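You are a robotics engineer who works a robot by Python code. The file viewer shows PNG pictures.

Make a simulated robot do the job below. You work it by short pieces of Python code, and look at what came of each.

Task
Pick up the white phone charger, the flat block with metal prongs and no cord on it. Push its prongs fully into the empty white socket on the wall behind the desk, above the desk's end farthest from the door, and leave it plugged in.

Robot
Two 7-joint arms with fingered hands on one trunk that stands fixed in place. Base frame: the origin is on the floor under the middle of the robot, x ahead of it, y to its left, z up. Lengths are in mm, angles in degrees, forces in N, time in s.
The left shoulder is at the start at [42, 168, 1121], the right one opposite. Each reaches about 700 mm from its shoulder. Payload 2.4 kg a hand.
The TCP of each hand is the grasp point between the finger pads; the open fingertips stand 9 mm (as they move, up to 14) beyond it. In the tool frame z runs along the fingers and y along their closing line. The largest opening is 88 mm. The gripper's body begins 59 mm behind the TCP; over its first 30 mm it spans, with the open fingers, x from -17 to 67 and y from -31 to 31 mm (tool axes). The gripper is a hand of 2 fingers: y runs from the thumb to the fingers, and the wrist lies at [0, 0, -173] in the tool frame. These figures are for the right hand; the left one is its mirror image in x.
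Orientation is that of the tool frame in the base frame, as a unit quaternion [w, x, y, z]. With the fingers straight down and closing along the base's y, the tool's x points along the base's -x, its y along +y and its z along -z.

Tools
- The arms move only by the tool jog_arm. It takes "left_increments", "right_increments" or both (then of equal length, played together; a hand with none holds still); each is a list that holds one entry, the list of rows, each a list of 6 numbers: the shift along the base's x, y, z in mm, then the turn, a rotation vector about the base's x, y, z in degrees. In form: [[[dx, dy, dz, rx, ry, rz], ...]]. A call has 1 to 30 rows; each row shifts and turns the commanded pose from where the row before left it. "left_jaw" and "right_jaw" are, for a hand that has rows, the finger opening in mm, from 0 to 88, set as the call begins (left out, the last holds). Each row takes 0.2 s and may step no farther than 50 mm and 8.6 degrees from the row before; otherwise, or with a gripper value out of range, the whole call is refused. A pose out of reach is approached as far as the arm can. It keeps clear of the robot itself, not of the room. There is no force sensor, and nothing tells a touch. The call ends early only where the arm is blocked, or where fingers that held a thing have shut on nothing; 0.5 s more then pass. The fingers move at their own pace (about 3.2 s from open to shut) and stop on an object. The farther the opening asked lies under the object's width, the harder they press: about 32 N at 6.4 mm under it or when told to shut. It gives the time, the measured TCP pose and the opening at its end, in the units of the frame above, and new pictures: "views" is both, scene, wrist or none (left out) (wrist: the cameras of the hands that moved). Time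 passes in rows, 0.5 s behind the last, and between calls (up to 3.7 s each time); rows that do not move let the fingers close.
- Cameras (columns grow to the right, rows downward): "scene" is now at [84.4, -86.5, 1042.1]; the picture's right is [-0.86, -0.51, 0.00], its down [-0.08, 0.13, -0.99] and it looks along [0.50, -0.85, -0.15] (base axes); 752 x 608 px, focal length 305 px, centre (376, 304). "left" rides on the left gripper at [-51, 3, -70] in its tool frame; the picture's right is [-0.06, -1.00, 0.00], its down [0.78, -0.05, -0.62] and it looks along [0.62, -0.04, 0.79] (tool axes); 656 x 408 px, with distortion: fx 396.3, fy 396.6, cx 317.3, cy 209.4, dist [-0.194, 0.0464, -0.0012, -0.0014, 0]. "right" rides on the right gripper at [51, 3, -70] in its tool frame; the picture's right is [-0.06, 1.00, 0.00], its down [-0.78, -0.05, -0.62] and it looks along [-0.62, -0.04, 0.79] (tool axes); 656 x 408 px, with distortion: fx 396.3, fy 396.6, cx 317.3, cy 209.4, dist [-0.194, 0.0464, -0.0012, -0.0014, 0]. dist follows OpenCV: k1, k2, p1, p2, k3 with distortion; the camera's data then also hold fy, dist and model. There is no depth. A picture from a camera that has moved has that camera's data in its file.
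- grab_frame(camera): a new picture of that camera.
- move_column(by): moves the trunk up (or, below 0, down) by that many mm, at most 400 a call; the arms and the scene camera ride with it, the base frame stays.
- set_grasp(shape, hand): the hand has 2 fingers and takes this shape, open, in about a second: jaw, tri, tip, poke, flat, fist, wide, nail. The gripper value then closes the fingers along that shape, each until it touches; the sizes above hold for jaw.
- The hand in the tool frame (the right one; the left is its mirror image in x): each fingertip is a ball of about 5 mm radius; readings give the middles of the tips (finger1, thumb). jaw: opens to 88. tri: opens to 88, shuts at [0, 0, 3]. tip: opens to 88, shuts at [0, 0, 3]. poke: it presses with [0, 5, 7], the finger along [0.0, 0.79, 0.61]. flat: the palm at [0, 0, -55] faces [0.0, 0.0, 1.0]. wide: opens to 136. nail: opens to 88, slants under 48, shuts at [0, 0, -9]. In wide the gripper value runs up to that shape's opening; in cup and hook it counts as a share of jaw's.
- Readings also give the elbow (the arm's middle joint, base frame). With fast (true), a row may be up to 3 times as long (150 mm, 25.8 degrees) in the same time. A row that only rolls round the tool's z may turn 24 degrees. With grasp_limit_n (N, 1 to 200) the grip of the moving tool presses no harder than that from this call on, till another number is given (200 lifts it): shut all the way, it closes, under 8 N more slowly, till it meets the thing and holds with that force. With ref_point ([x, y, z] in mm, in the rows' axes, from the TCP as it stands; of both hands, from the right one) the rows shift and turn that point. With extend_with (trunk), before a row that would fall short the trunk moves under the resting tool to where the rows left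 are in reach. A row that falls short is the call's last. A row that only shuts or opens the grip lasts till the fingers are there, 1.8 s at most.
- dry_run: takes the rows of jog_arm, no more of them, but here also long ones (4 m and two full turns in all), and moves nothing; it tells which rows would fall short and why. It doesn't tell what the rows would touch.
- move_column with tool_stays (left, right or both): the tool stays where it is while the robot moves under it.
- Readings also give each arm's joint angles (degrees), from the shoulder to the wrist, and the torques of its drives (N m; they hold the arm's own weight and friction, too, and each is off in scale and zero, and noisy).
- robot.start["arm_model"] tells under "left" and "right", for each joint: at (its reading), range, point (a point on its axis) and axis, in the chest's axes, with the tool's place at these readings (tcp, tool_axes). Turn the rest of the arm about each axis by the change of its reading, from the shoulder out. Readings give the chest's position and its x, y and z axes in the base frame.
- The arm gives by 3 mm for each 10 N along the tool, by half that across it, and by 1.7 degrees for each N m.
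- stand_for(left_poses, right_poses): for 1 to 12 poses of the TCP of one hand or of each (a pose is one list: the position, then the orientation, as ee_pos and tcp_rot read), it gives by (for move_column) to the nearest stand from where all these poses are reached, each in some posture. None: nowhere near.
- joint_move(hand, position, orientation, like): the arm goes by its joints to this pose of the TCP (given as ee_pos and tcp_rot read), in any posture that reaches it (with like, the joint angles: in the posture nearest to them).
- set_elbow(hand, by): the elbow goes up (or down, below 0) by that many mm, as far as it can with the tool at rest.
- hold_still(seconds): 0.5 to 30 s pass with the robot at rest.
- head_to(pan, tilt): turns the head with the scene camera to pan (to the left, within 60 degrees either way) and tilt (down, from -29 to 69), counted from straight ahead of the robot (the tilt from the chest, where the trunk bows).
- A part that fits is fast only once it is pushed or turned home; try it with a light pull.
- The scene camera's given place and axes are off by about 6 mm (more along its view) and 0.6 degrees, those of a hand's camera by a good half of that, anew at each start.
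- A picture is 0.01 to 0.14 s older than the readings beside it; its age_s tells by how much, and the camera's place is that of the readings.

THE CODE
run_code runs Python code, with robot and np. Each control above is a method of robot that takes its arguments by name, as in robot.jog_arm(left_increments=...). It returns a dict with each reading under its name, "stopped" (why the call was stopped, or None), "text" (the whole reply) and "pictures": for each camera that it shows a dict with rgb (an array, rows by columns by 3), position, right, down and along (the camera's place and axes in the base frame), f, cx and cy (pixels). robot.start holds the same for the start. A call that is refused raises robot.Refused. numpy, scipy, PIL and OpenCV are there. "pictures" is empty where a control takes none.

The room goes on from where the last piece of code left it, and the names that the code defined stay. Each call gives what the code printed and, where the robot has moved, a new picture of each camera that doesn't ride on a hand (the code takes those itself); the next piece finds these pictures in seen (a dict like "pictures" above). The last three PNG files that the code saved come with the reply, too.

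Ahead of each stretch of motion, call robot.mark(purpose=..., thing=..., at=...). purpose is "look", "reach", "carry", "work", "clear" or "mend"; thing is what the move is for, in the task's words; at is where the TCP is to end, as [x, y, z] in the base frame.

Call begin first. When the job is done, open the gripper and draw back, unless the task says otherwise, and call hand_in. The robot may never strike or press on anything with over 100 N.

Request:
begin()

```text
The code runs in /workdir/runs/start0.
time: 0.0
left_ee_pos: [354.5, -48.9, 1170.5]
left_tcp_rot: [0.0, 0.0, 1.0, 0.001]
left_opening: 87.8
left_shape: jaw
left_fingertips: [[0.3, 49.4, 3.2], [-0.5, -50.4, 2.9]]
left_joint angles: [117.0, 5.5, -69.7, 78.0, -71.3, 115.2, -9.3]
left_joint torques: [7.62, 0.17, 3.05, -0.27, -0.08, -0.13, 0.05]
left_elbow: [287.8, 167.1, 1231.0]
right_ee_pos: [244.6, -260.9, 1178.1]
right_tcp_rot: [-0.001, 0.0, 1.0, 0.0]
right_opening: 88.3
right_shape: jaw
right_fingertips: [[0.0, 49.3, 4.3], [-0.6, -48.9, 3.2]]
right_joint angles: [169.8, 69.7, -120.3, 116.9, 130.9, -115.3, -40.1]
right_joint torques: [2.65, -5.35, 2.31, -0.77, 0.06, 0.01, -0.03]
right_elbow: [86.4, -411.3, 1229.5]
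trunk travel left (down, up): [-351.0, 499.0]
chest position: [24.1, -1.2, 1122.0]
chest axes: [[0.996, 0.0001, -0.0889], [0.0, 1.0, 0.0015], [0.0889, -0.0015, 0.996]]
head pan, tilt: [-59.5, 8.7]
at 0 s; pictures: scene
```

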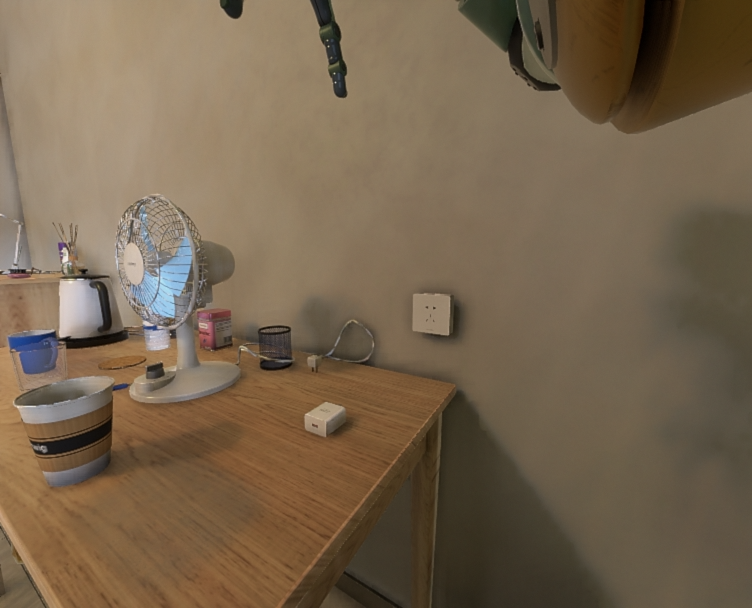

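```python
import json, cv2
from PIL import Image
print(robot.start.keys())
print(robot.start['arm_model'])
print(robot.start['text'])
s=robot.start['pictures']['scene']
print({k:v for k,v in s.items() if k!='rgb'})
def save(p,name,crop=None,scale=1):
    im=Image.fromarray(p['rgb'] if isinstance(p,dict) else p)
    if crop: im=im.crop(crop)
    if scale!=1: im=im.resize((int(im.width*scale),int(im.height*scale)),Image.BICUBIC)
    im.save(name)
for c in ['left','right']:
    r=robot.grab_frame(camera=c)
    p=r['pictures'][c]
    print({k:v for k,v in p.items() if k!='rgb'})
    save(p,c+'.png',scale=1.5)
    globals()[c+'0']=p
save(s,'s.png',(260,270,480,460),5)
s0=s
```

```text
dict_keys(['stopped', 'text', 'time', 'left_ee_pos', 'left_tcp_rot', 'left_opening', 'left_shape', 'left_fingertips', 'left_joint angles', 'left_joint torques', 'left_elbow', 'right_ee_pos', 'right_tcp_rot', 'right_opening', 'right_shape', 'right_fingertips', 'right_joint angles', 'right_joint torques', 'right_elbow', 'trunk travel left (down, up)', 'chest position', 'chest axes', 'head pan, tilt', 'pictures', 'arm_model'])
{'left': {'at': [116.98, 5.54, -69.65, 78.04, -71.32, 115.16, -9.31], 'range': [[-66.0, 170.0], [-23.0, 147.0], [-147.0, 147.0], [2.0, 144.0], [-164.0, 164.0], [-115.0, 115.0], [-172.0, 172.0]], 'point': [[16.6, 105.4, 0.0], [16.6, 169.5, -0.1], [88.5, 177.4, 36.7], [254.0, 170.2, 132.4], [286.8, 106.8, 177.6], [304.9, -44.7, 252.0], [309.9, -44.8, 197.2]], 'axis': [[-0.0001, -1.0, 0.0015], [-0.4563, 0.0014, 0.8898], [-0.8857, -0.097, -0.454], [0.4576, -0.3474, -0.8185], [-0.107, 0.8923, -0.4386], [0.9828, 0.1618, 0.0895], [-0.091, 0.002, 0.9958]], 'slides': [False, False, False, False, False, False, False], 'tcp': [320.7, -45.0, 79.6], 'tool_axes': [[-0.9958, 0.0, -0.091],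 [0.0002, 1.0, -0.002], [0.091, -0.002, -0.9958]]}, 'right': {'at': [169.8, 69.69, -120.27, 116.9, 130.9, -115.32, -40.1], 'range': [[-66.0, 170.0], [-23.0, 147.0], [-147.0, 147.0], [2.0, 144.0], [-164.0, 164.0], [-115.0, 115.0], [-172.0, 172.0]], 'point': [[16.6, -102.0, 0.3], [16.6, -166.1, 0.4], [21.5, -242.1, 28.3], [50.4, -411.3, 112.7], [103.0, -375.2, 168.1], [194.9, -257.7, 249.1], [199.9, -257.8, 194.3]], 'axis': [[-0.0001, -1.0, 0.0015], [0.9847, -0.0004, -0.1741], [0.0603, -0.9373, 0.3432], [-0.7682, 0.176, 0.6155], [0.5411, 0.6923, 0.4774], [0.7616, -0.6441, 0.0709], [0.0908, -0.0022, -0.9959]], 'slides': [False, False, False, False, False, False, False], 'tcp': [210.6, -258.1, 76.7], 'tool_axes': [[-0.9959, 0.0, -0.0908], [0.0002, 1.0, -0.0022], [0.0908, -0.0022, -0.9959]]}}
time: 0.0
left_ee_pos: [354.5, -48.9, 1170.5]
left_tcp_rot: [0.0, 0.0, 1.0, 0.001]
left_opening: 87.8
left_shape: jaw
left_fingertips: [[0.3, 49.4, 3.2], [-0.5, -50.4, 2.9]]
left_joint angles: [117.0, 5.5, -69.7, 78.0, -71.3, 115.2, -9.3]
left_joint torques: [7.62, 0.17, 3.05, -0.27, -0.08, -0.13, 0.05]
left_elbow: [287.8, 167.1, 1231.0]
right_ee_pos: [244.6, -260.9, 1178.1]
right_tcp_rot: [-0.001, 0.0, 1.0, 0.0]
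right_opening: 88.3
right_shape: jaw
right_fingertips: [[0.0, 49.3, 4.3], [-0.6, -48.9, 3.2]]
right_joint angles: [169.8, 69.7, -120.3, 116.9, 130.9, -115.3, -40.1]
right_joint torques: [2.65, -5.35, 2.31, -0.77, 0.06, 0.01, -0.03]
right_elbow: [86.4, -411.3, 1229.5]
trunk travel left (down, up): [-351.0, 499.0]
chest position: [24.1, -1.2, 1122.0]
chest axes: [[0.996, 0.0001, -0.0889], [0.0, 1.0, 0.0015], [0.0889, -0.0015, 0.996]]
head pan, tilt: [-59.5, 8.7]
{'position': array([  84.4,  -86.5, 1042.1]), 'right': array([-0.8616, -0.5076,  0.0018]), 'down': array([-0.0795,  0.1314, -0.9881]), 'along': array([ 0.5013, -0.8515, -0.1536]), 'f': 305.0, 'cx': 376.0, 'cy': 304.0, 'age_s': 0.024}
{'position': array([ 407.5,  -45.2, 1240.8]), 'right': array([ 0.0606, -0.9982, -0.0025]), 'down': array([-0.7847, -0.0492,  0.6179]), 'along': array([-0.6169, -0.0355, -0.7862]), 'f': 396.3, 'cx': 317.3, 'cy': 209.4, 'fy': 396.6, 'dist': array([-0.194 ,  0.0464, -0.0012, -0.0014,  0.    ]), 'model': 'radial', 'age_s': 0.027}
{'position': array([ 193.5, -259. , 1247.6]), 'right': array([6.180e-02, 9.981e-01, 3.000e-04]), 'down': array([ 0.784 , -0.0486,  0.6188]), 'along': array([ 0.6177, -0.038 , -0.7855]), 'f': 396.3, 'cx': 317.3, 'cy': 209.4, 'fy': 396.6, 'dist': array([-0.194 ,  0.0464, -0.0012, -0.0014,  0.    ]), 'model': 'radial', 'age_s': 0.041}
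at 0 s; pictures: left.png, right.png, s.png
```

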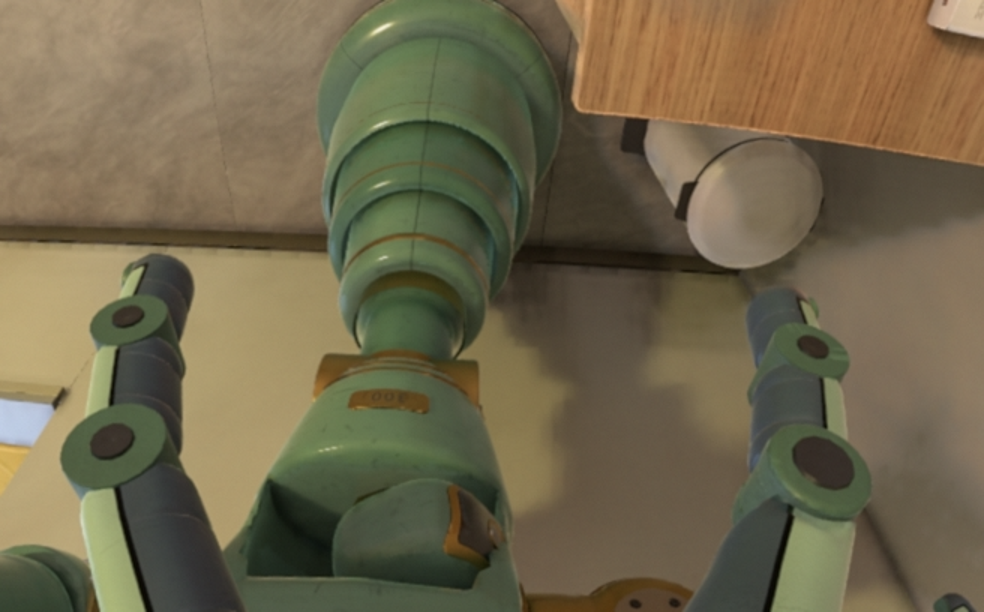

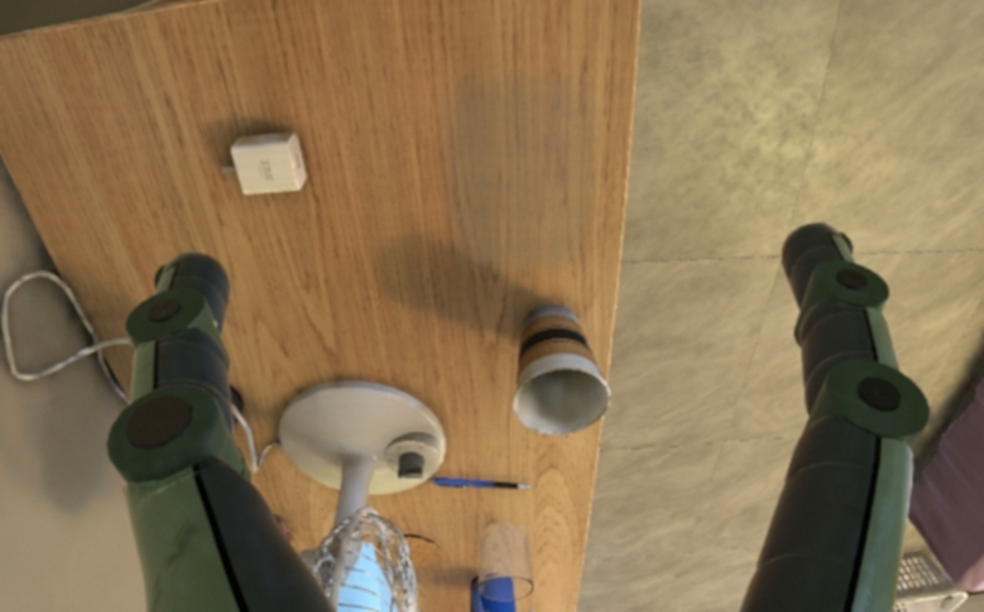

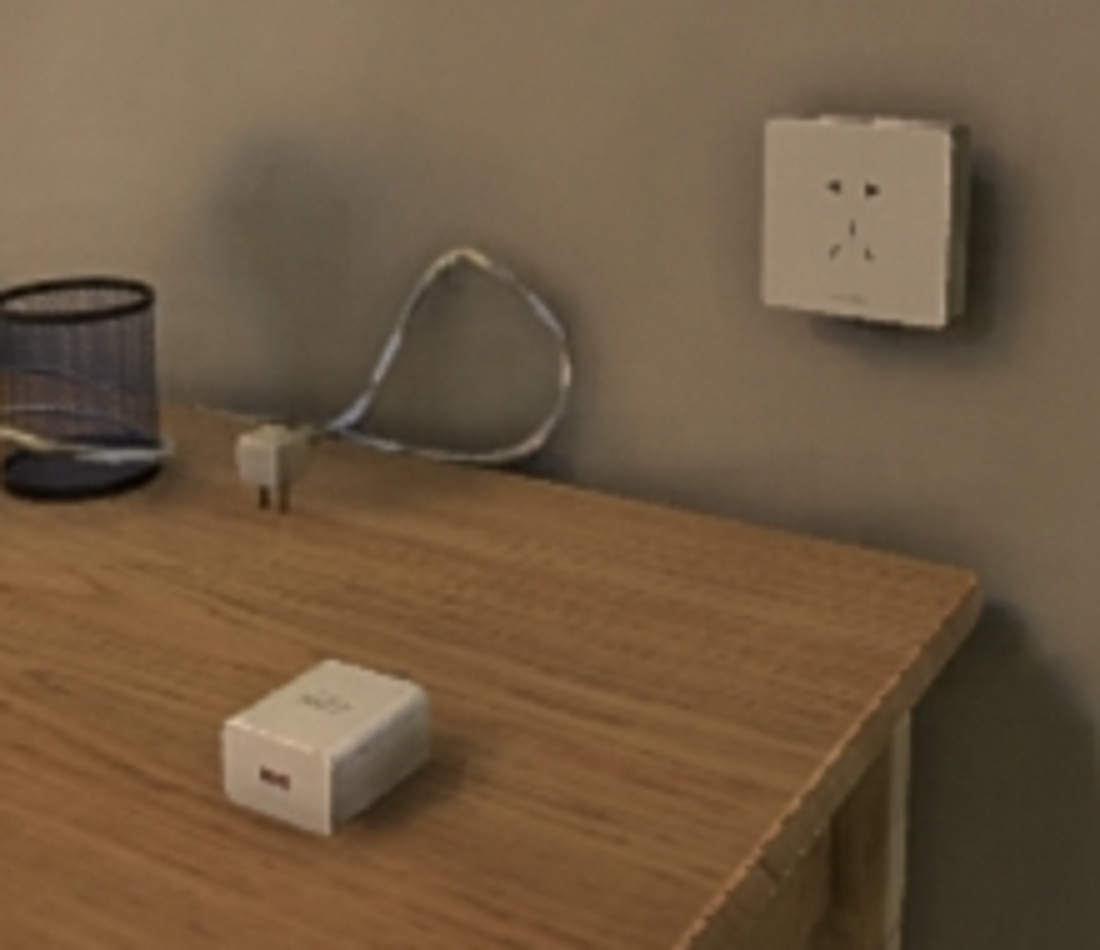

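```python
from scipy.spatial.transform import Rotation as Rot
from scipy.optimize import least_squares
np.set_printoptions(precision=2,suppress=True,linewidth=150)
def K(p): return np.array([[p['f'],0,p['cx']],[0,p.get('fy',p['f']),p['cy']],[0,0,1.]])
def RC(p):
    R=np.array([p['right'],p['down'],p['along']],float).T
    u,s,vt=np.linalg.svd(R); return u@vt
def ray(p,uv):
    d=np.array(p.get('dist',np.zeros(5)),float)
    xy=cv2.undistortPointsIter(np.array([[uv]],float),K(p),d,None,None,(3,50,1e-9))[0,0]
    v=RC(p)@np.array([xy[0],xy[1],1]); return v/np.linalg.norm(v)
def proj(p,X):
    X=np.atleast_2d(X).astype(float); c=(X-p['position'])@RC(p)
    return cv2.projectPoints(c,np.zeros(3),np.zeros(3),K(p),np.array(p.get('dist',np.zeros(5)),float))[0][:,0]
def tri(*obs):
    A=np.zeros((3,3));b=np.zeros(3)
    for p,uv in obs:
        d=ray(p,uv);M=np.eye(3)-np.outer(d,d);A+=M;b+=M@p['position']
    X=np.linalg.solve(A,b)
    return X,[np.linalg.norm(np.cross(X-p['position'],ray(p,uv))).round(1) for p,uv in obs]
def plane(p,uv,n,d):
    r=ray(p,uv);n=np.array(n,float);return p['position']+r*(d-n@p['position'])/(n@r)
def avg(c,n=8):
    ps=[robot.grab_frame(camera=c)['pictures'][c] for i in range(n)]
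    p=dict(ps[-1]);p['rgb']=np.mean([q['rgb'].astype(float) for q in ps],0).round().astype(np.uint8);return p
def zoom(p,name,box,sc,pts=None,gain=1,step=10):
    x0,y0,x1,y1=box
    im=cv2.resize(np.clip(p['rgb'][y0:y1,x0:x1].astype(float)*gain,0,255).astype(np.uint8),None,fx=sc,fy=sc,interpolation=cv2.INTER_CUBIC)
    for x in range((x0//step+1)*step,x1,step):
        X=int((x-x0+.5)*sc);cv2.line(im,(X,0),(X,8),(255,255,0),1);cv2.putText(im,str(x),(X-12,20),0,.4,(255,255,0),1)
    for y in range((y0//step+1)*step,y1,step):
        Y=int((y-y0+.5)*sc);cv2.line(im,(0,Y),(8,Y),(255,255,0),1);cv2.putText(im,str(y),(10,Y+4),0,.4,(255,255,0),1)
    if pts is not None:
        for u,v in pts: cv2.drawMarker(im,(int((u-x0+.5)*sc),int((v-y0+.5)*sc)),(0,255,255),cv2.MARKER_CROSS,9,1)
    Image.fromarray(im).save(name)
s1=avg('scene');r1=avg('right');l1=avg('left')
zoom(s1,'a.png',(295,390,360,445),14)
zoom(r1,'b.png',(138,75,215,140),13)
zoom(s1,'c.png',(403,283,463,345),15)
print(robot.grab_frame(camera='scene')['text'])
```

```text
taken
at 0 s; pictures: a.png, b.png, c.png
```

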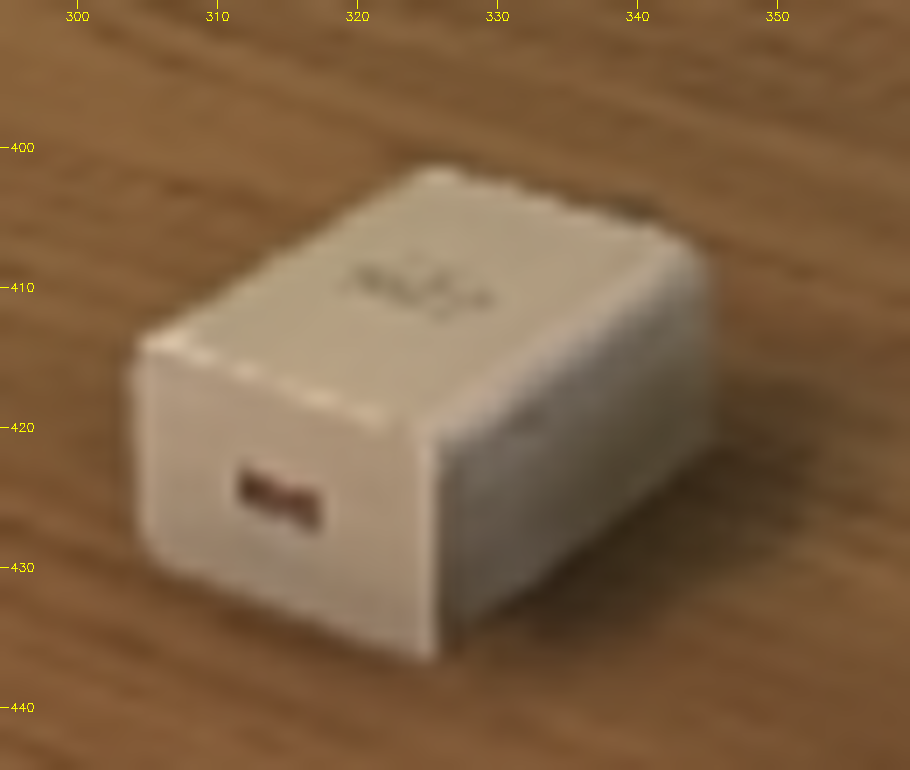

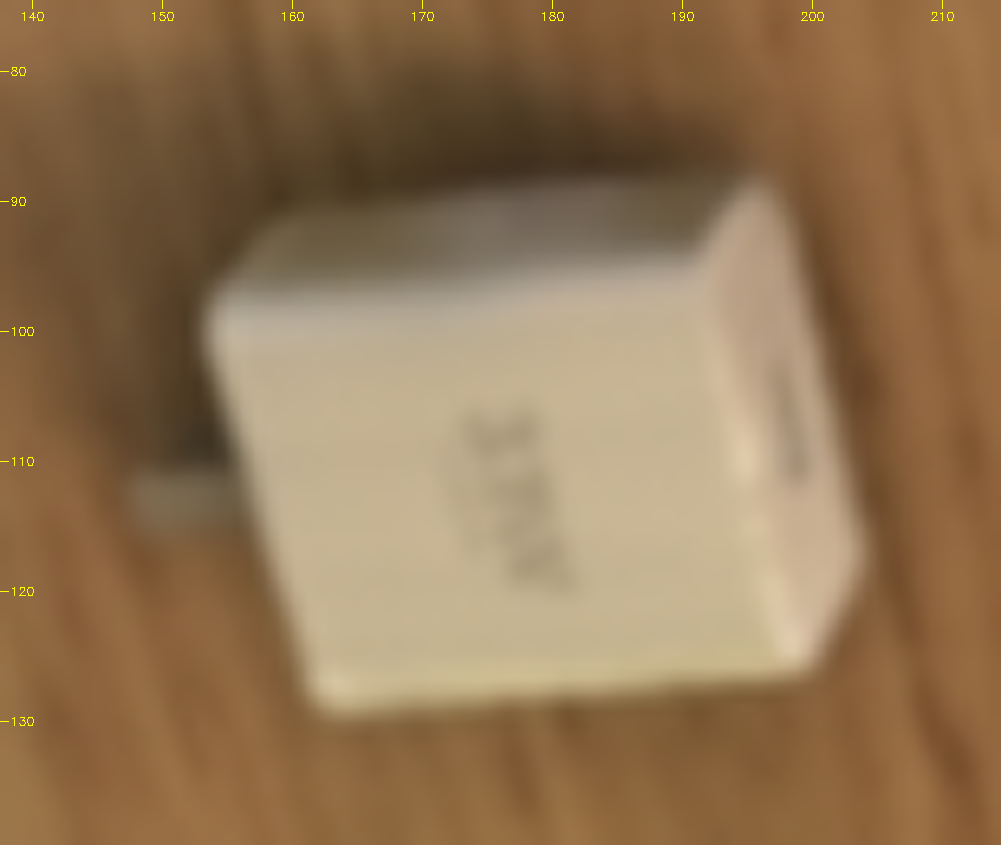

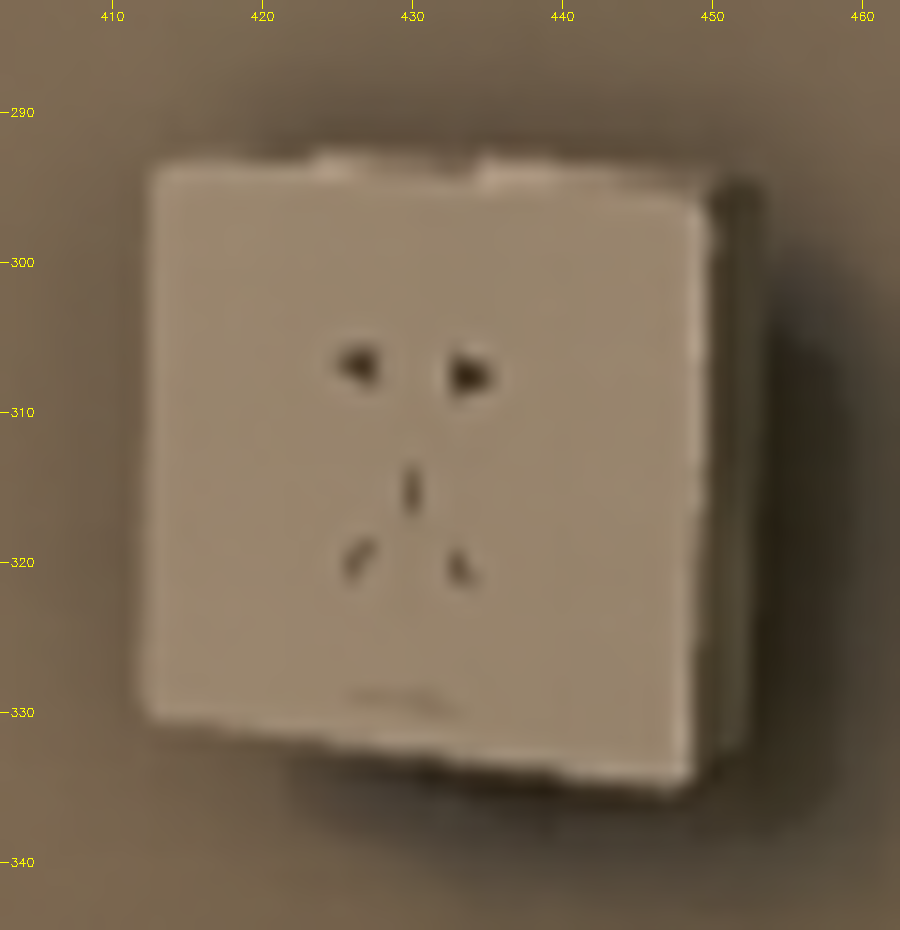

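```python
pairs={'top -x +y':((325.3,420.3),(191.5,95)),'top +x +y':((304,413.3),(199.3,126.8)),'top +x -y':((325.5,401),(161.5,130)),'top -x -y':((345.3,406.7),(153,97.5)),'bot -x +y':((325.5,437),(197,87.5)),'usb':((314.4,425.2),(198.3,107.5)),'bot +x+y':((305,429.5),(204.5,117.5))}
P={}
for k,(a,b) in pairs.items():
    P[k],e=tri((s1,a),(r1,b));print(k,P[k],e)
zoom(s1,'a.png',(0,200,500,608),2.4,step=50)
zoom(r1,'b.png',(0,0,656,408),2,step=50)
zoom(l1,'c.png',(356,0,656,200),4,step=20)
```

```text
top -x +y [ 365.32 -420.12  796.63] [np.float64(3.7), np.float64(3.7)]
top +x +y [ 408.98 -420.3   795.71] [np.float64(3.7), np.float64(3.7)]
top +x -y [ 409.52 -472.98  793.87] [np.float64(3.3), np.float64(3.3)]
top -x -y [ 363.63 -469.57  797.1 ] [np.float64(4.1), np.float64(4.1)]
bot -x +y [ 366.47 -420.84  768.4 ] [np.float64(3.6), np.float64(3.6)]
usb [ 388.51 -420.79  781.27] [np.float64(3.5), np.float64(3.5)]
bot +x+y [ 408.78 -420.4   767.92] [np.float64(3.3), np.float64(3.3)]
at 0 s; pictures: a.png, b.png, c.png
```

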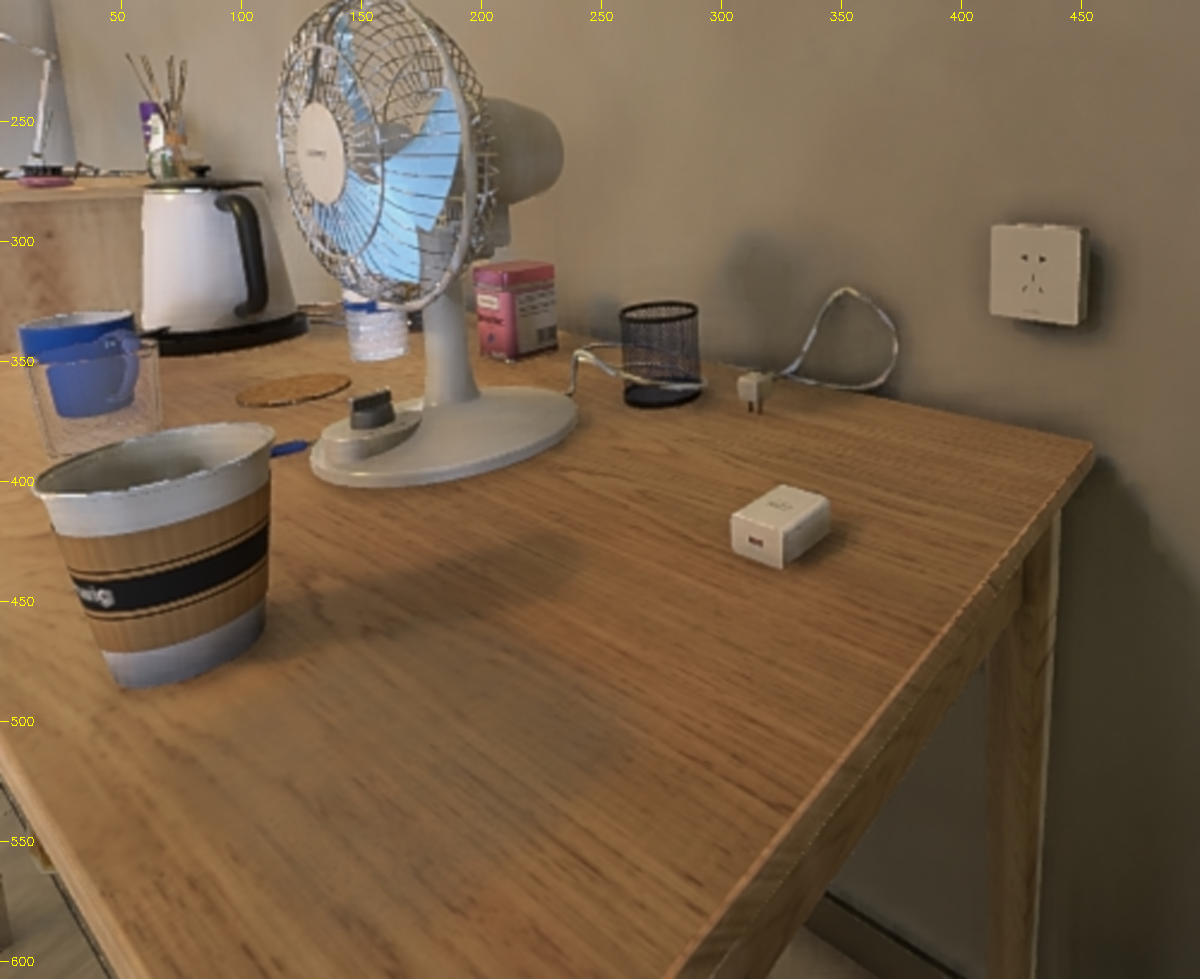

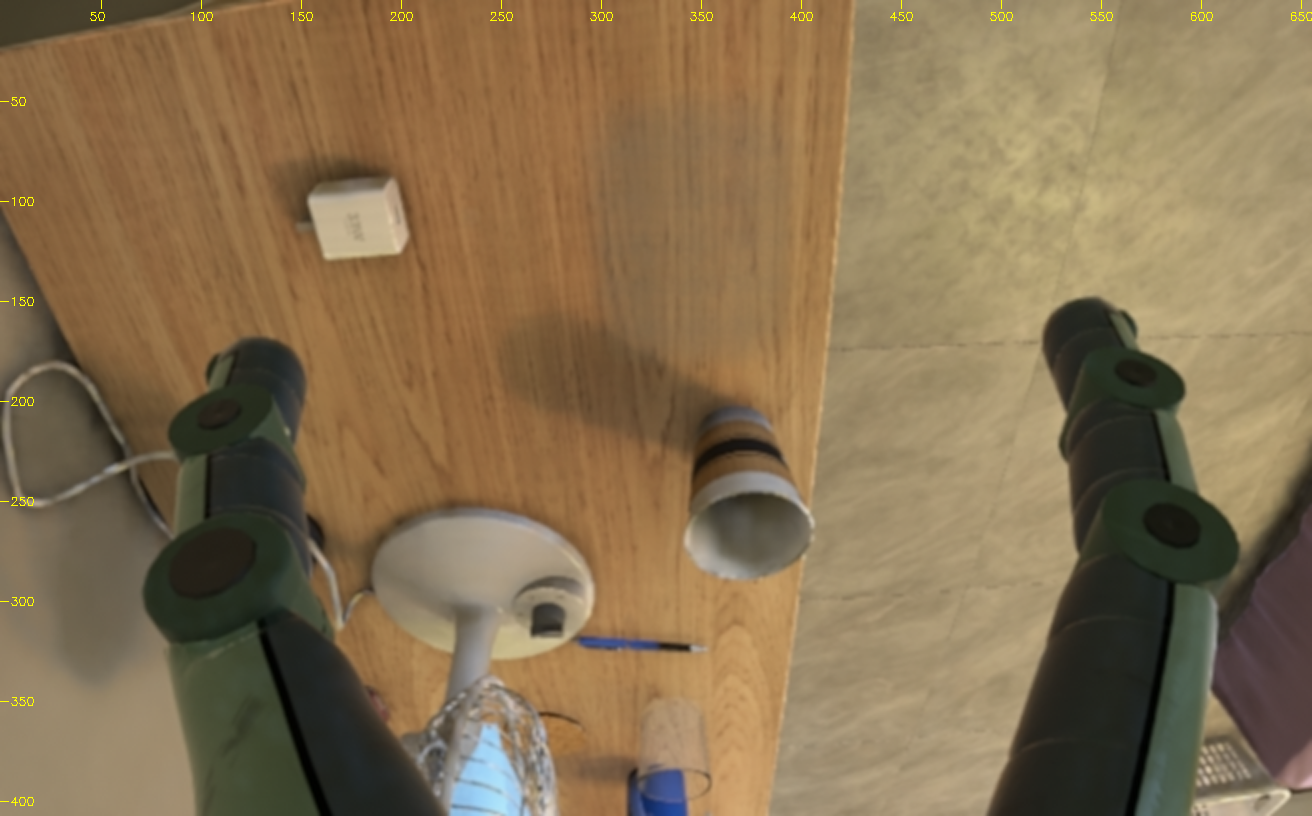

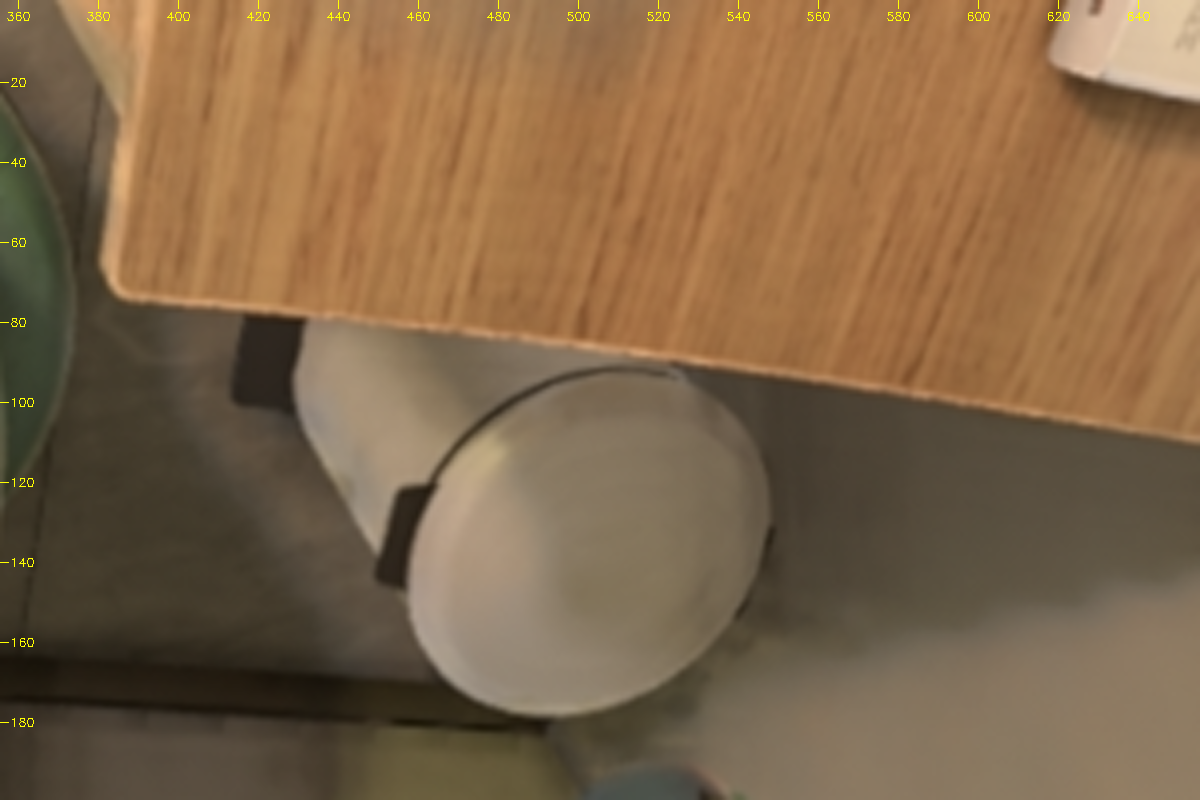

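```python
zt=768
for n,p,uvs in [('scene',s1,[(455,385),(400,373),(360,364),(280,606),(370,490),(0,510),(50,595)]),('right',r1,[(0,23),(100,4),(427,0),(392,400),(0,105),(35,175),(368,215),(375,265),(240,290)]),('left',l1,[(385,74),(500,87),(650,109),(392,0),(618,14)])]:
    for uv in uvs: print(n,uv,plane(p,uv,[0,0,1],zt))
print(tri((l1,(631.5,19.5)),(r1,(191.5,95))),tri((l1,(631.5,19.5)),(s1,(325.3,420.3))))
# socket 86 mm
uvs=np.array([(412.5,293.3),(449.8,295.5),(448.7,335.5),(411.8,330.5)])
def f(x):
    c=x[:3];a=np.array([np.cos(x[3]),np.sin(x[3]),0]);z=np.array([0,0,1])
    return (proj(s1,[c+43*a+43*z,c-43*a+43*z,c-43*a-43*z,c+43*a-43*z])-uvs).ravel()
o=least_squares(f,[300,-700,900,0]);print(o.x,np.degrees(o.x[3]),o.fun)
for uv in [(426.6,306.8),(433.7,307.6),(430,315.3),(426.4,319.8),(433.2,320.5)]: print(plane(s1,uv,[0,1,0],o.x[1]))
```

```text
scene (455, 385) [ 253.95 -711.88  768.  ]
scene (400, 373) [ 386.53 -713.04  768.  ]
scene (360, 364) [ 502.46 -715.73  768.  ]
scene (280, 606) [ 252.31 -222.42  768.  ]
scene (370, 490) [ 254.68 -362.47  768.  ]
scene (0, 510) [ 587.1  -132.12  768.  ]
scene (50, 595) [ 420.42 -132.32  768.  ]
right (0, 23) [ 243.94 -667.53  768.  ]
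right (100, 4) [ 244.92 -520.58  768.  ]
right (427, 0) [ 273.94 -137.59  768.  ]
right (392, 400) [1243.25 -119.4   768.  ]
right (0, 105) [ 351.73 -726.92  768.  ]
right (35, 175) [ 473.69 -726.91  768.  ]
right (368, 215) [ 586.67 -203.75  768.  ]
right (375, 265) [ 700.41 -189.07  768.  ]
right (240, 290) [ 753.02 -438.14  768.  ]
left (385, 74) [ 251.75 -136.56  768.  ]
left (500, 87) [ 250.5  -289.02  768.  ]
left (650, 109) [ 251.33 -539.58  768.  ]
left (392, 0) [ 339.55 -132.32  768.  ]
left (618, 14) [ 366.47 -420.96  768.  ]
(array([ 365.24, -425.14,  789.49]), [np.float64(0.3), np.float64(0.3)]) (array([ 366.55, -416.72,  798.64]), [np.float64(0.8), np.float64(0.8)])
[ 316.18 -714.44  918.09   -0.01] -0.4480942183867703 [ 0.   -0.15  0.26  0.21 -0.21 -0.04 -0.06 -0.03]
[ 324.72 -714.44  933.  ]
[ 308.36 -714.44  932.64]
[ 316.28 -714.44  914.79]
[ 324.35 -714.44  903.83]
[ 308.58 -714.44  903.96]
at 0 s; pictures: none, as the robot has not moved
```

```python
def q2R(q): return Rot.from_quat([q[1],q[2],q[3],q[0]]).as_matrix()
def R2q(R):
    q=Rot.from_matrix(R).as_quat();return [q[3],q[0],q[1],q[2]]
def rv(v): return Rot.from_rotvec(np.radians(v)).as_matrix()
def dR(R0,R1): return np.degrees(Rot.from_matrix(R1@R0.T).as_rotvec())
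def Rgrasp(t):
    t=np.radians(t);return np.array([[0,-np.cos(t),np.sin(t)],[-1,0,0],[0,-np.sin(t),-np.cos(t)]]).T
cp=np.array(robot.start['right_ee_pos']);cR=q2R(robot.start['right_tcp_rot'])
Rg=Rgrasp(50);Ri=rv([0,-90,0])@Rg
pg=np.array([387,-452,780.]);ppre=pg-80*Rg[:,2]
def rows_lin(ws,p,R):
    out=[]
    for q,S,n in ws:
        out+=[list(np.r_[(np.array(q)-p)/n,dR(R,S)/n])]*n;p=np.array(q,float);R=S
    return out
rows=rows_lin([(ppre,Rg,12),(pg,Rg,2),(pg+[0,0,50],Rg,1),([316,-640,933],Ri,10),([316,-695,933],Ri,2)],cp,cR)
r=robot.dry_run(right_increments=[rows]);print(r['text']);print(r.keys())
print(robot.stand_for(right_poses=[list(pg)+R2q(Rg),[316,-695,933]+R2q(Ri)])['text'])
zoom(s1,'a.png',(200,0,400,120),6,gain=2)
```

```text
every row is in reach
right fingertips at the last pose, as now bent (base frame): [[318.0, -697.0, 885.0], [317.0, -697.0, 983.0]]
dict_keys(['stopped', 'text', 'every row is in reach', 'right fingertips at the last pose, as now bent (base frame)', 'pictures'])
by: -200.0
at 0 s; pictures: scene, a.png
```

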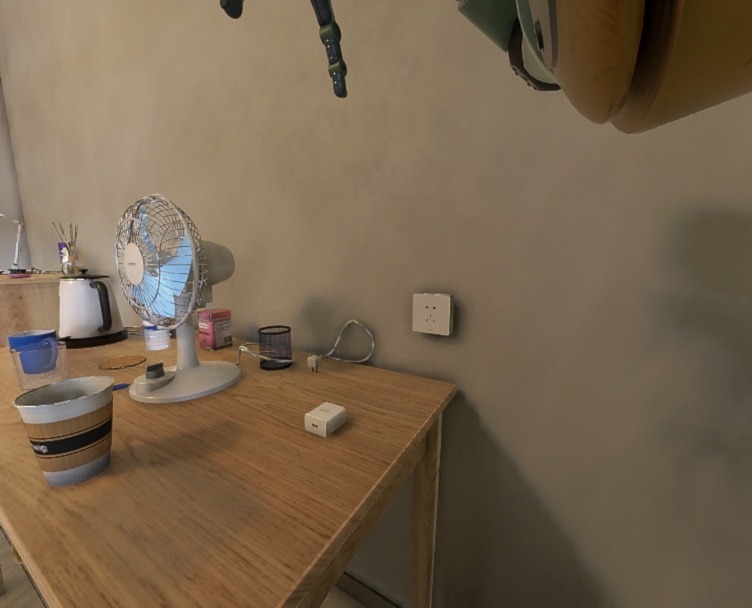

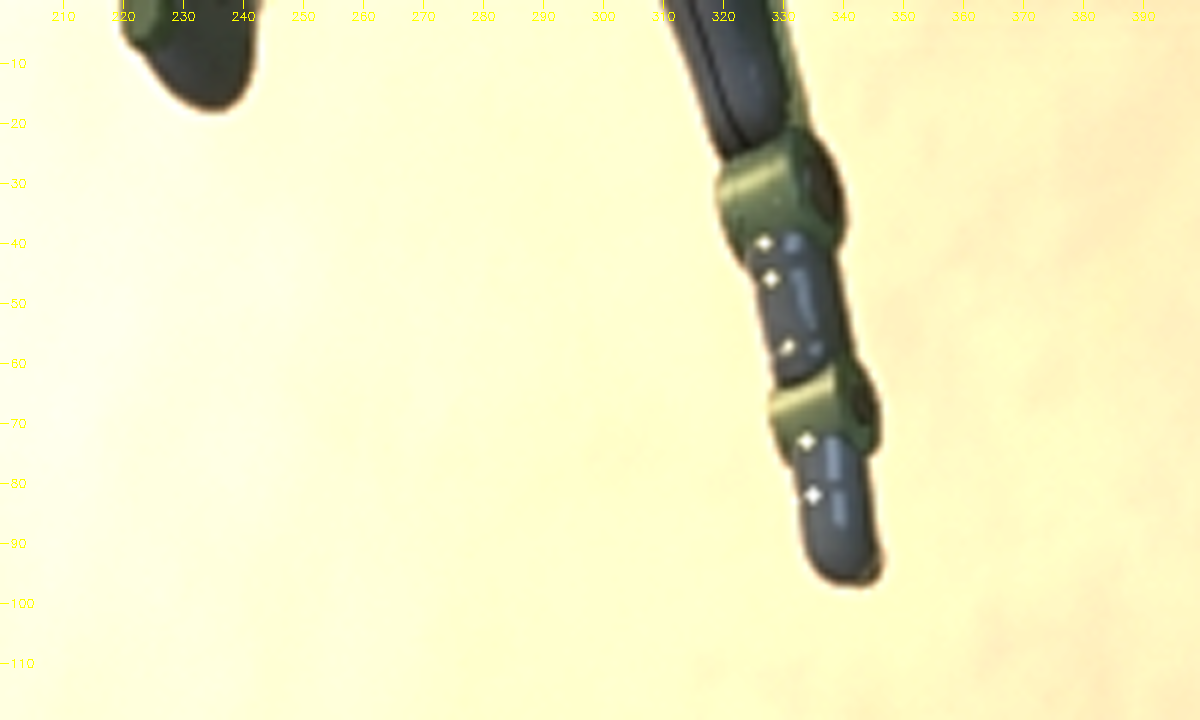

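```python
M=robot.start['arm_model']['right']
lo,hi=np.array(M['range']).T
def fk(q,cpos,cax):
    R=np.eye(3);t=np.zeros(3);pts=[]
    for i in range(7):
        a=np.array(M['axis'][i]);p=np.array(M['point'][i]);pts.append(R@p+t)
        S=rv(a/np.linalg.norm(a)*(q[i]-M['at'][i]))
        t=t+R@(p-S@p);R=R@S
    C=np.array(cax).T
    return C@(R@M['tcp']+t)+cpos,C@R@np.array(M['tool_axes']).T,np.array(pts)@C.T+cpos
c0=np.array(robot.start['chest position']);ca=robot.start['chest axes']
print(fk(M['at'],c0,ca))
def iks(p,R,c,n=30):
    rng=np.random.default_rng(0);out=[]
    for i in range(n):
        def f(q):
            a,b,_=fk(q,c,ca);return np.r_[a-p,3*dR(b,R)]
        o=least_squares(f,rng.uniform(lo,hi),bounds=(lo,hi),max_nfev=60)
        if o.cost<.1: out.append(np.r_[o.x,fk(o.x,c,ca)[2][3]])
    return np.array(sorted(out,key=lambda a:a[-1])).round()
for dz in [0,-150]:
  for p,R in [(pg,Rg),(np.array([316,-695,933]),Ri)]:
    print(dz,p);print(iks(p,R,c0+[0,0,dz],14))
print(robot.stand_for(right_poses=[list(pg)+R2q(Rg)])['text'],robot.stand_for(right_poses=[[316,-695,933]+R2q(Ri)])['text'])
```

```text
(array([ 240.68, -259.39, 1179.28]), array([[-1.,  0.,  0.],
       [ 0.,  1., -0.],
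       [-0., -0., -1.]]), array([[  40.66, -103.2 , 1120.67],
       [  40.67, -167.3 , 1120.67],
       [  48.03, -243.34, 1147.91],
       [  84.32, -412.66, 1229.15],
       [ 141.63, -376.64, 1279.71],
       [ 240.37, -259.25, 1352.39],
       [ 240.47, -259.27, 1297.36]]))
0 [ 387. -452.  780.]
[[  28.    4.   29.   77.  129.   74.  -26.  166. -200.  882.]
 [  40.   53.  -55.   77. -164.   92.   25.  158. -369.  981.]
 [  43.   54.  -59.   77. -162.   91.   27.  161. -371.  987.]
 [  53.   56.  -77.   77.   27.  -88. -146.  173. -377. 1010.]
 [  64.   57.  -94.   77. -146.   85.   40.  187. -378. 1031.]
 [  85.   -8.  129.   77.    1.   13.   12.  304. -150. 1057.]]
0 [ 316 -695  933]
[[  17.   33.   61.   65. -120.   18.  -54.  100. -335.  915.]
 [   9.   37.   52.   65. -125.   11.  -36.   73. -349.  921.]
 [  -2.   45.   41.   66.  160.    5.   57.   41. -372.  942.]
 [  -7.   50.   35.   66.  -51.   -9.  -82.   29. -384.  957.]
 [ -24.   68.   16.   66.  -57.  -28.  -42.   19. -421. 1026.]
 [  83.   38.  128.   66. -164.   61. -127.  234. -349. 1063.]
 [   9.   89.  -52.   66.  137.   46.  163.   59. -437. 1095.]
 [ -57.  101.   -4.   66.  -33.  -53.   -5.   96. -433. 1119.]]
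-150 [ 387. -452.  780.]
[[  46.   63.  -42.   97.   22. -112. -168.  149. -399.  879.]
 [ -61.  118.   40.   97. -124.   90.   39.  180. -398. 1010.]
 [ 123.    0.  147.   97.  120.  -23. -138.  290. -182. 1078.]
 [ -46.  145.    1.   97. -101.   62.   51.  230. -323. 1088.]]
-150 [ 316 -695  933]
[[  14.   47.   55.   82. -153.   36.   -5.   83. -381.  809.]
 [ 166.  120. -128.   82. -164.   27.   36.   18. -413.  856.]
 [ 165.  120. -128.   82. -164.   27.   36.   18. -413.  856.]
 [ -17.   61.   52.   82.   15.  -27. -140.   15. -415.  861.]
 [  64.   29.   79.   82. -163.   55.  -66.  235. -323.  862.]
 [ -44.   69.   60.   82.   -0.  -25. -106.   -7. -428.  911.]
 [ -46.   69.   61.   82.   -1.  -25. -104.   -7. -429.  914.]]
by: -100.0 by: -200.0
at 0 s; pictures: scene
```

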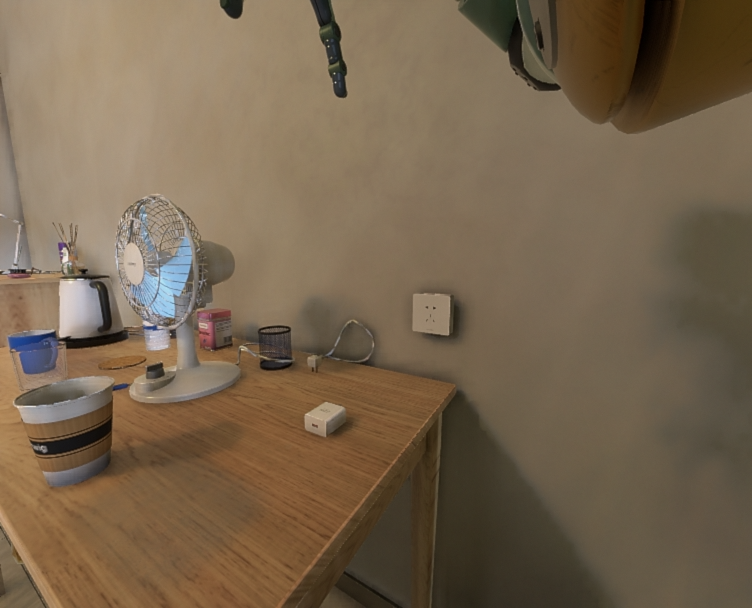

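```python
log=[]
def smooth(n):
    s=np.linspace(0,1,n+1);return 0.35*s+0.65*(3*s*s-2*s**3)
def mkrows(p,R,n,via=None,rs=(0,1),ease=True):
    s=smooth(n) if ease else np.linspace(0,1,n+1);p=np.array(p,float);w=dR(cR,R)
    ctrl=[cp]+[np.array(v,float) for v in (via or [])]+[p]
    def bez(u):
        c=list(ctrl)
        while len(c)>1:c=[a*(1-u)+b*u for a,b in zip(c,c[1:])]
        return c[0]
    ps=np.array([bez(u) for u in s]);a=np.clip((s-rs[0])/(rs[1]-rs[0]),0,1)
    return np.c_[np.diff(ps,axis=0),np.outer(np.diff(a),w)].tolist()
def show(r):
    for k in ['stopped','time','right_ee_pos','right_tcp_rot','right_opening','right_fingertips','right_joint angles','right_joint torques','right_elbow','chest position']: print(k,r.get(k))
def go(p,R=None,n=4,jaw=None,via=None,rs=(0,1),ease=True,**kw):
    global cp,cR,last
    if R is None:R=cR
    rows=mkrows(p,R,n,via,rs,ease)
    if jaw is not None: kw['right_jaw']=jaw
    r=robot.jog_arm(right_increments=[rows],**kw)
    cp=np.array(p,float);cR=R;last=r;log.append(r);show(r)
    print('err',np.array(r['right_ee_pos'])-cp,dR(cR,q2R(r['right_tcp_rot'])))
    if r['stopped']: print(r['text'])
    return r
ppre=pg+[0,18,68]
rows=mkrows(ppre,Rg,18,via=[[380,-400,1000]])
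print(np.linalg.norm(np.array(rows)[:,:3],axis=1).max(),np.linalg.norm(np.array(rows)[:,3:],axis=1).max())
d=robot.dry_run(right_increments=[rows]);print(d['text'])
if 'every row is in reach' in d['text']:
    robot.mark(purpose='reach',thing='white phone charger',at=ppre.tolist())
    go(ppre,Rg,18,jaw=70,via=[[380,-400,1000]])
    r2=avg('right');r2['st']=last;zoom(r2,'a.png',(0,0,656,408),2,step=50);s2=avg('scene')
```

```text
30.663704124349348 7.356728297808262
every row is in reach
right fingertips at the last pose, as now bent (base frame): [[337.0, -437.0, 846.0], [435.0, -436.0, 847.0]]
stopped None
time 4.2
right_ee_pos [387.5, -435.4, 846.9]
right_tcp_rot [-0.299, -0.639, 0.643, -0.298]
right_opening 68.0
right_fingertips [[-0.4, 39.8, 2.9], [0.0, -41.3, 2.1]]
right_joint angles [93.9, 59.6, -123.8, 91.9, 48.1, -88.8, -133.3]
right_joint torques [6.21, 1.04, 2.78, 0.01, -0.17, -0.08, -0.01]
right_elbow [196.7, -389.4, 1104.6]
chest position [24.8, -1.7, 1123.1]
err [ 0.5 -1.4 -1.1] [ 0.06 -0.06 -0.33]
at 4 s; pictures: scene, a.png
```

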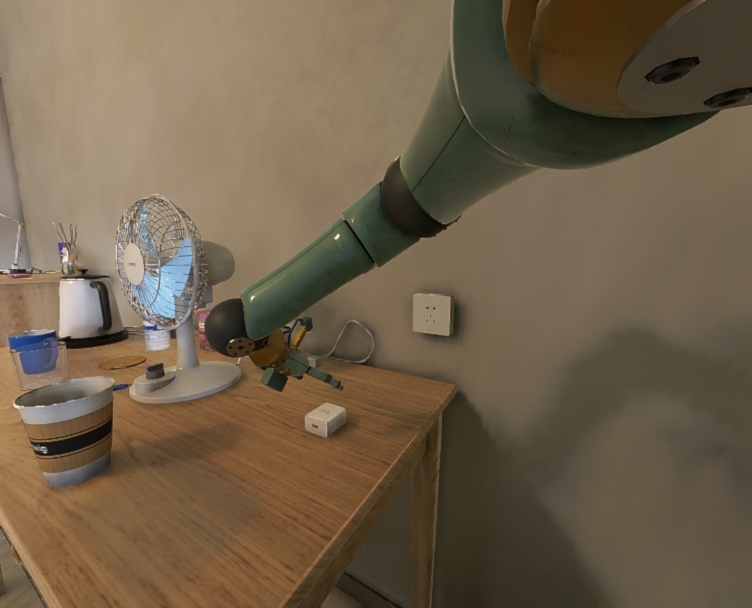

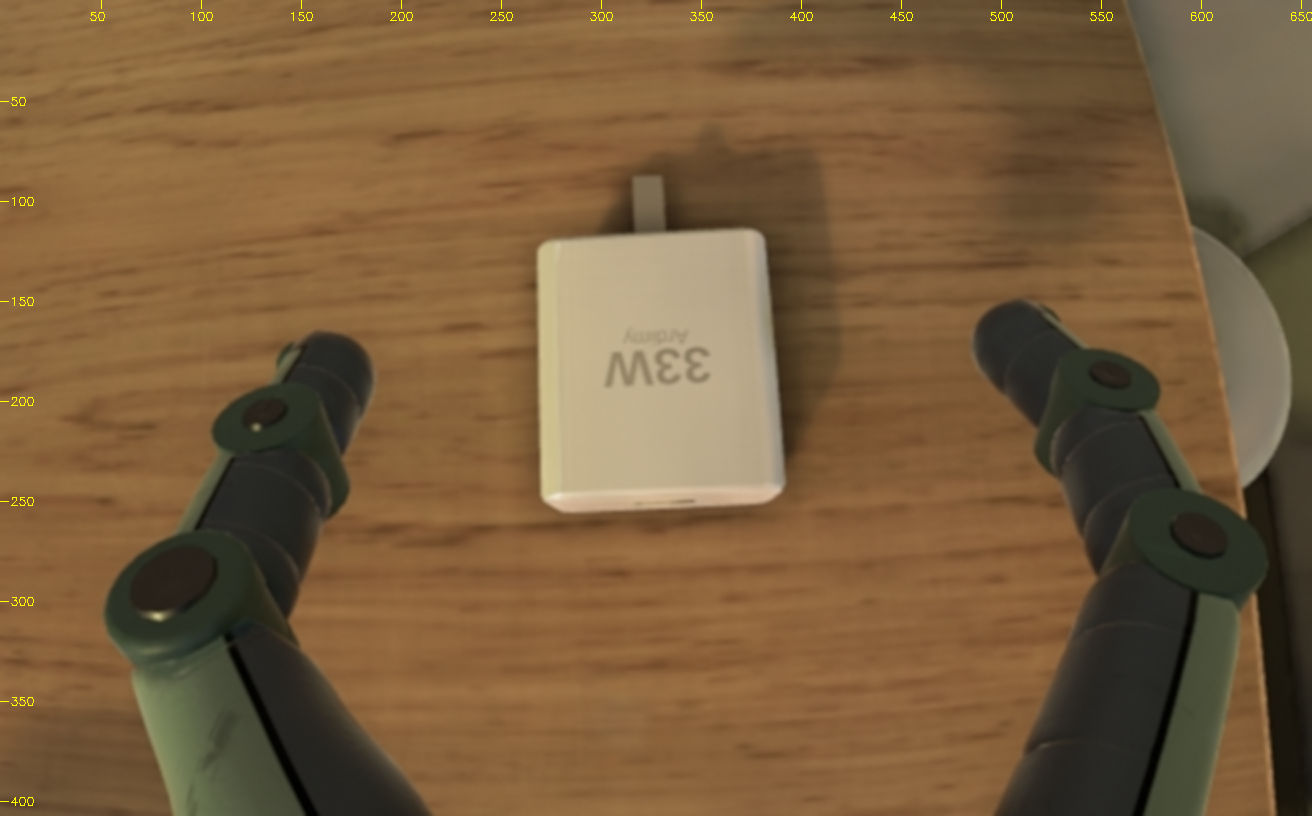

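```python
print({k:v for k,v in r2.items() if k not in('rgb','st')})
def T(st): return np.array(st['right_ee_pos']),q2R(st['right_tcp_rot'])
p,R=T(last)
pts=[p+R@np.array(a) for a in last['right_fingertips']+[[0,0,-173],[51,3,-70],[0,0,-59],[0,31,-91],[-17,31,-91]]]
zoom(s2,'a.png',(195,285,365,445),7,pts=proj(s2,pts),gain=1.5)
zoom(r2,'b.png',(250,75,410,265),6)
for a,b in [((323.3,87),(147.5,113)),((328,182.5),(177.3,113.3)),((268,120),(161.5,130)),((382,113),(153,97.5)),((392,241),(191.5,95)),((270,247),(199.3,126.8))]:
    print(tri((r2,a),(r1,b)))
print(tri((r2,(328,182.5)),(s2,(324.2,410.5))))
print((r2['position']-p)@R, R.T@RC(r2))
```

```text
{'position': array([ 385.4, -414.4,  932. ]), 'right': array([-1.  ,  0.04, -0.05]), 'down': array([ 0.05,  0.98, -0.2 ]), 'along': array([ 0.04, -0.2 , -0.98]), 'f': 396.3, 'cx': 317.3, 'cy': 209.4, 'fy': 396.6, 'dist': array([-0.19,  0.05, -0.  , -0.  ,  0.  ]), 'model': 'radial', 'age_s': 0.02}
(array([ 386.32, -494.63,  783.44]), [np.float64(2.3), np.float64(2.3)])
(array([ 387.41, -452.  ,  788.71]), [np.float64(2.3), np.float64(2.3)])
(array([ 408.7 , -478.53,  790.44]), [np.float64(1.8), np.float64(1.8)])
(array([ 364.1 , -479.13,  787.74]), [np.float64(2.5), np.float64(2.5)])
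(array([ 365.35, -428.87,  785.88]), [np.float64(2.8), np.float64(2.8)])
(array([ 412.15, -430.33,  779.42]), [np.float64(2.4), np.float64(2.4)])
(array([ 390.13, -448.45,  795.41]), [np.float64(5.2), np.float64(5.2)])
[ 51.63   2.13 -70.83] [[-0.06 -0.78 -0.62]
 [ 1.   -0.05 -0.04]
 [ 0.   -0.62  0.79]]
at 4 s; pictures: a.png, b.png
```

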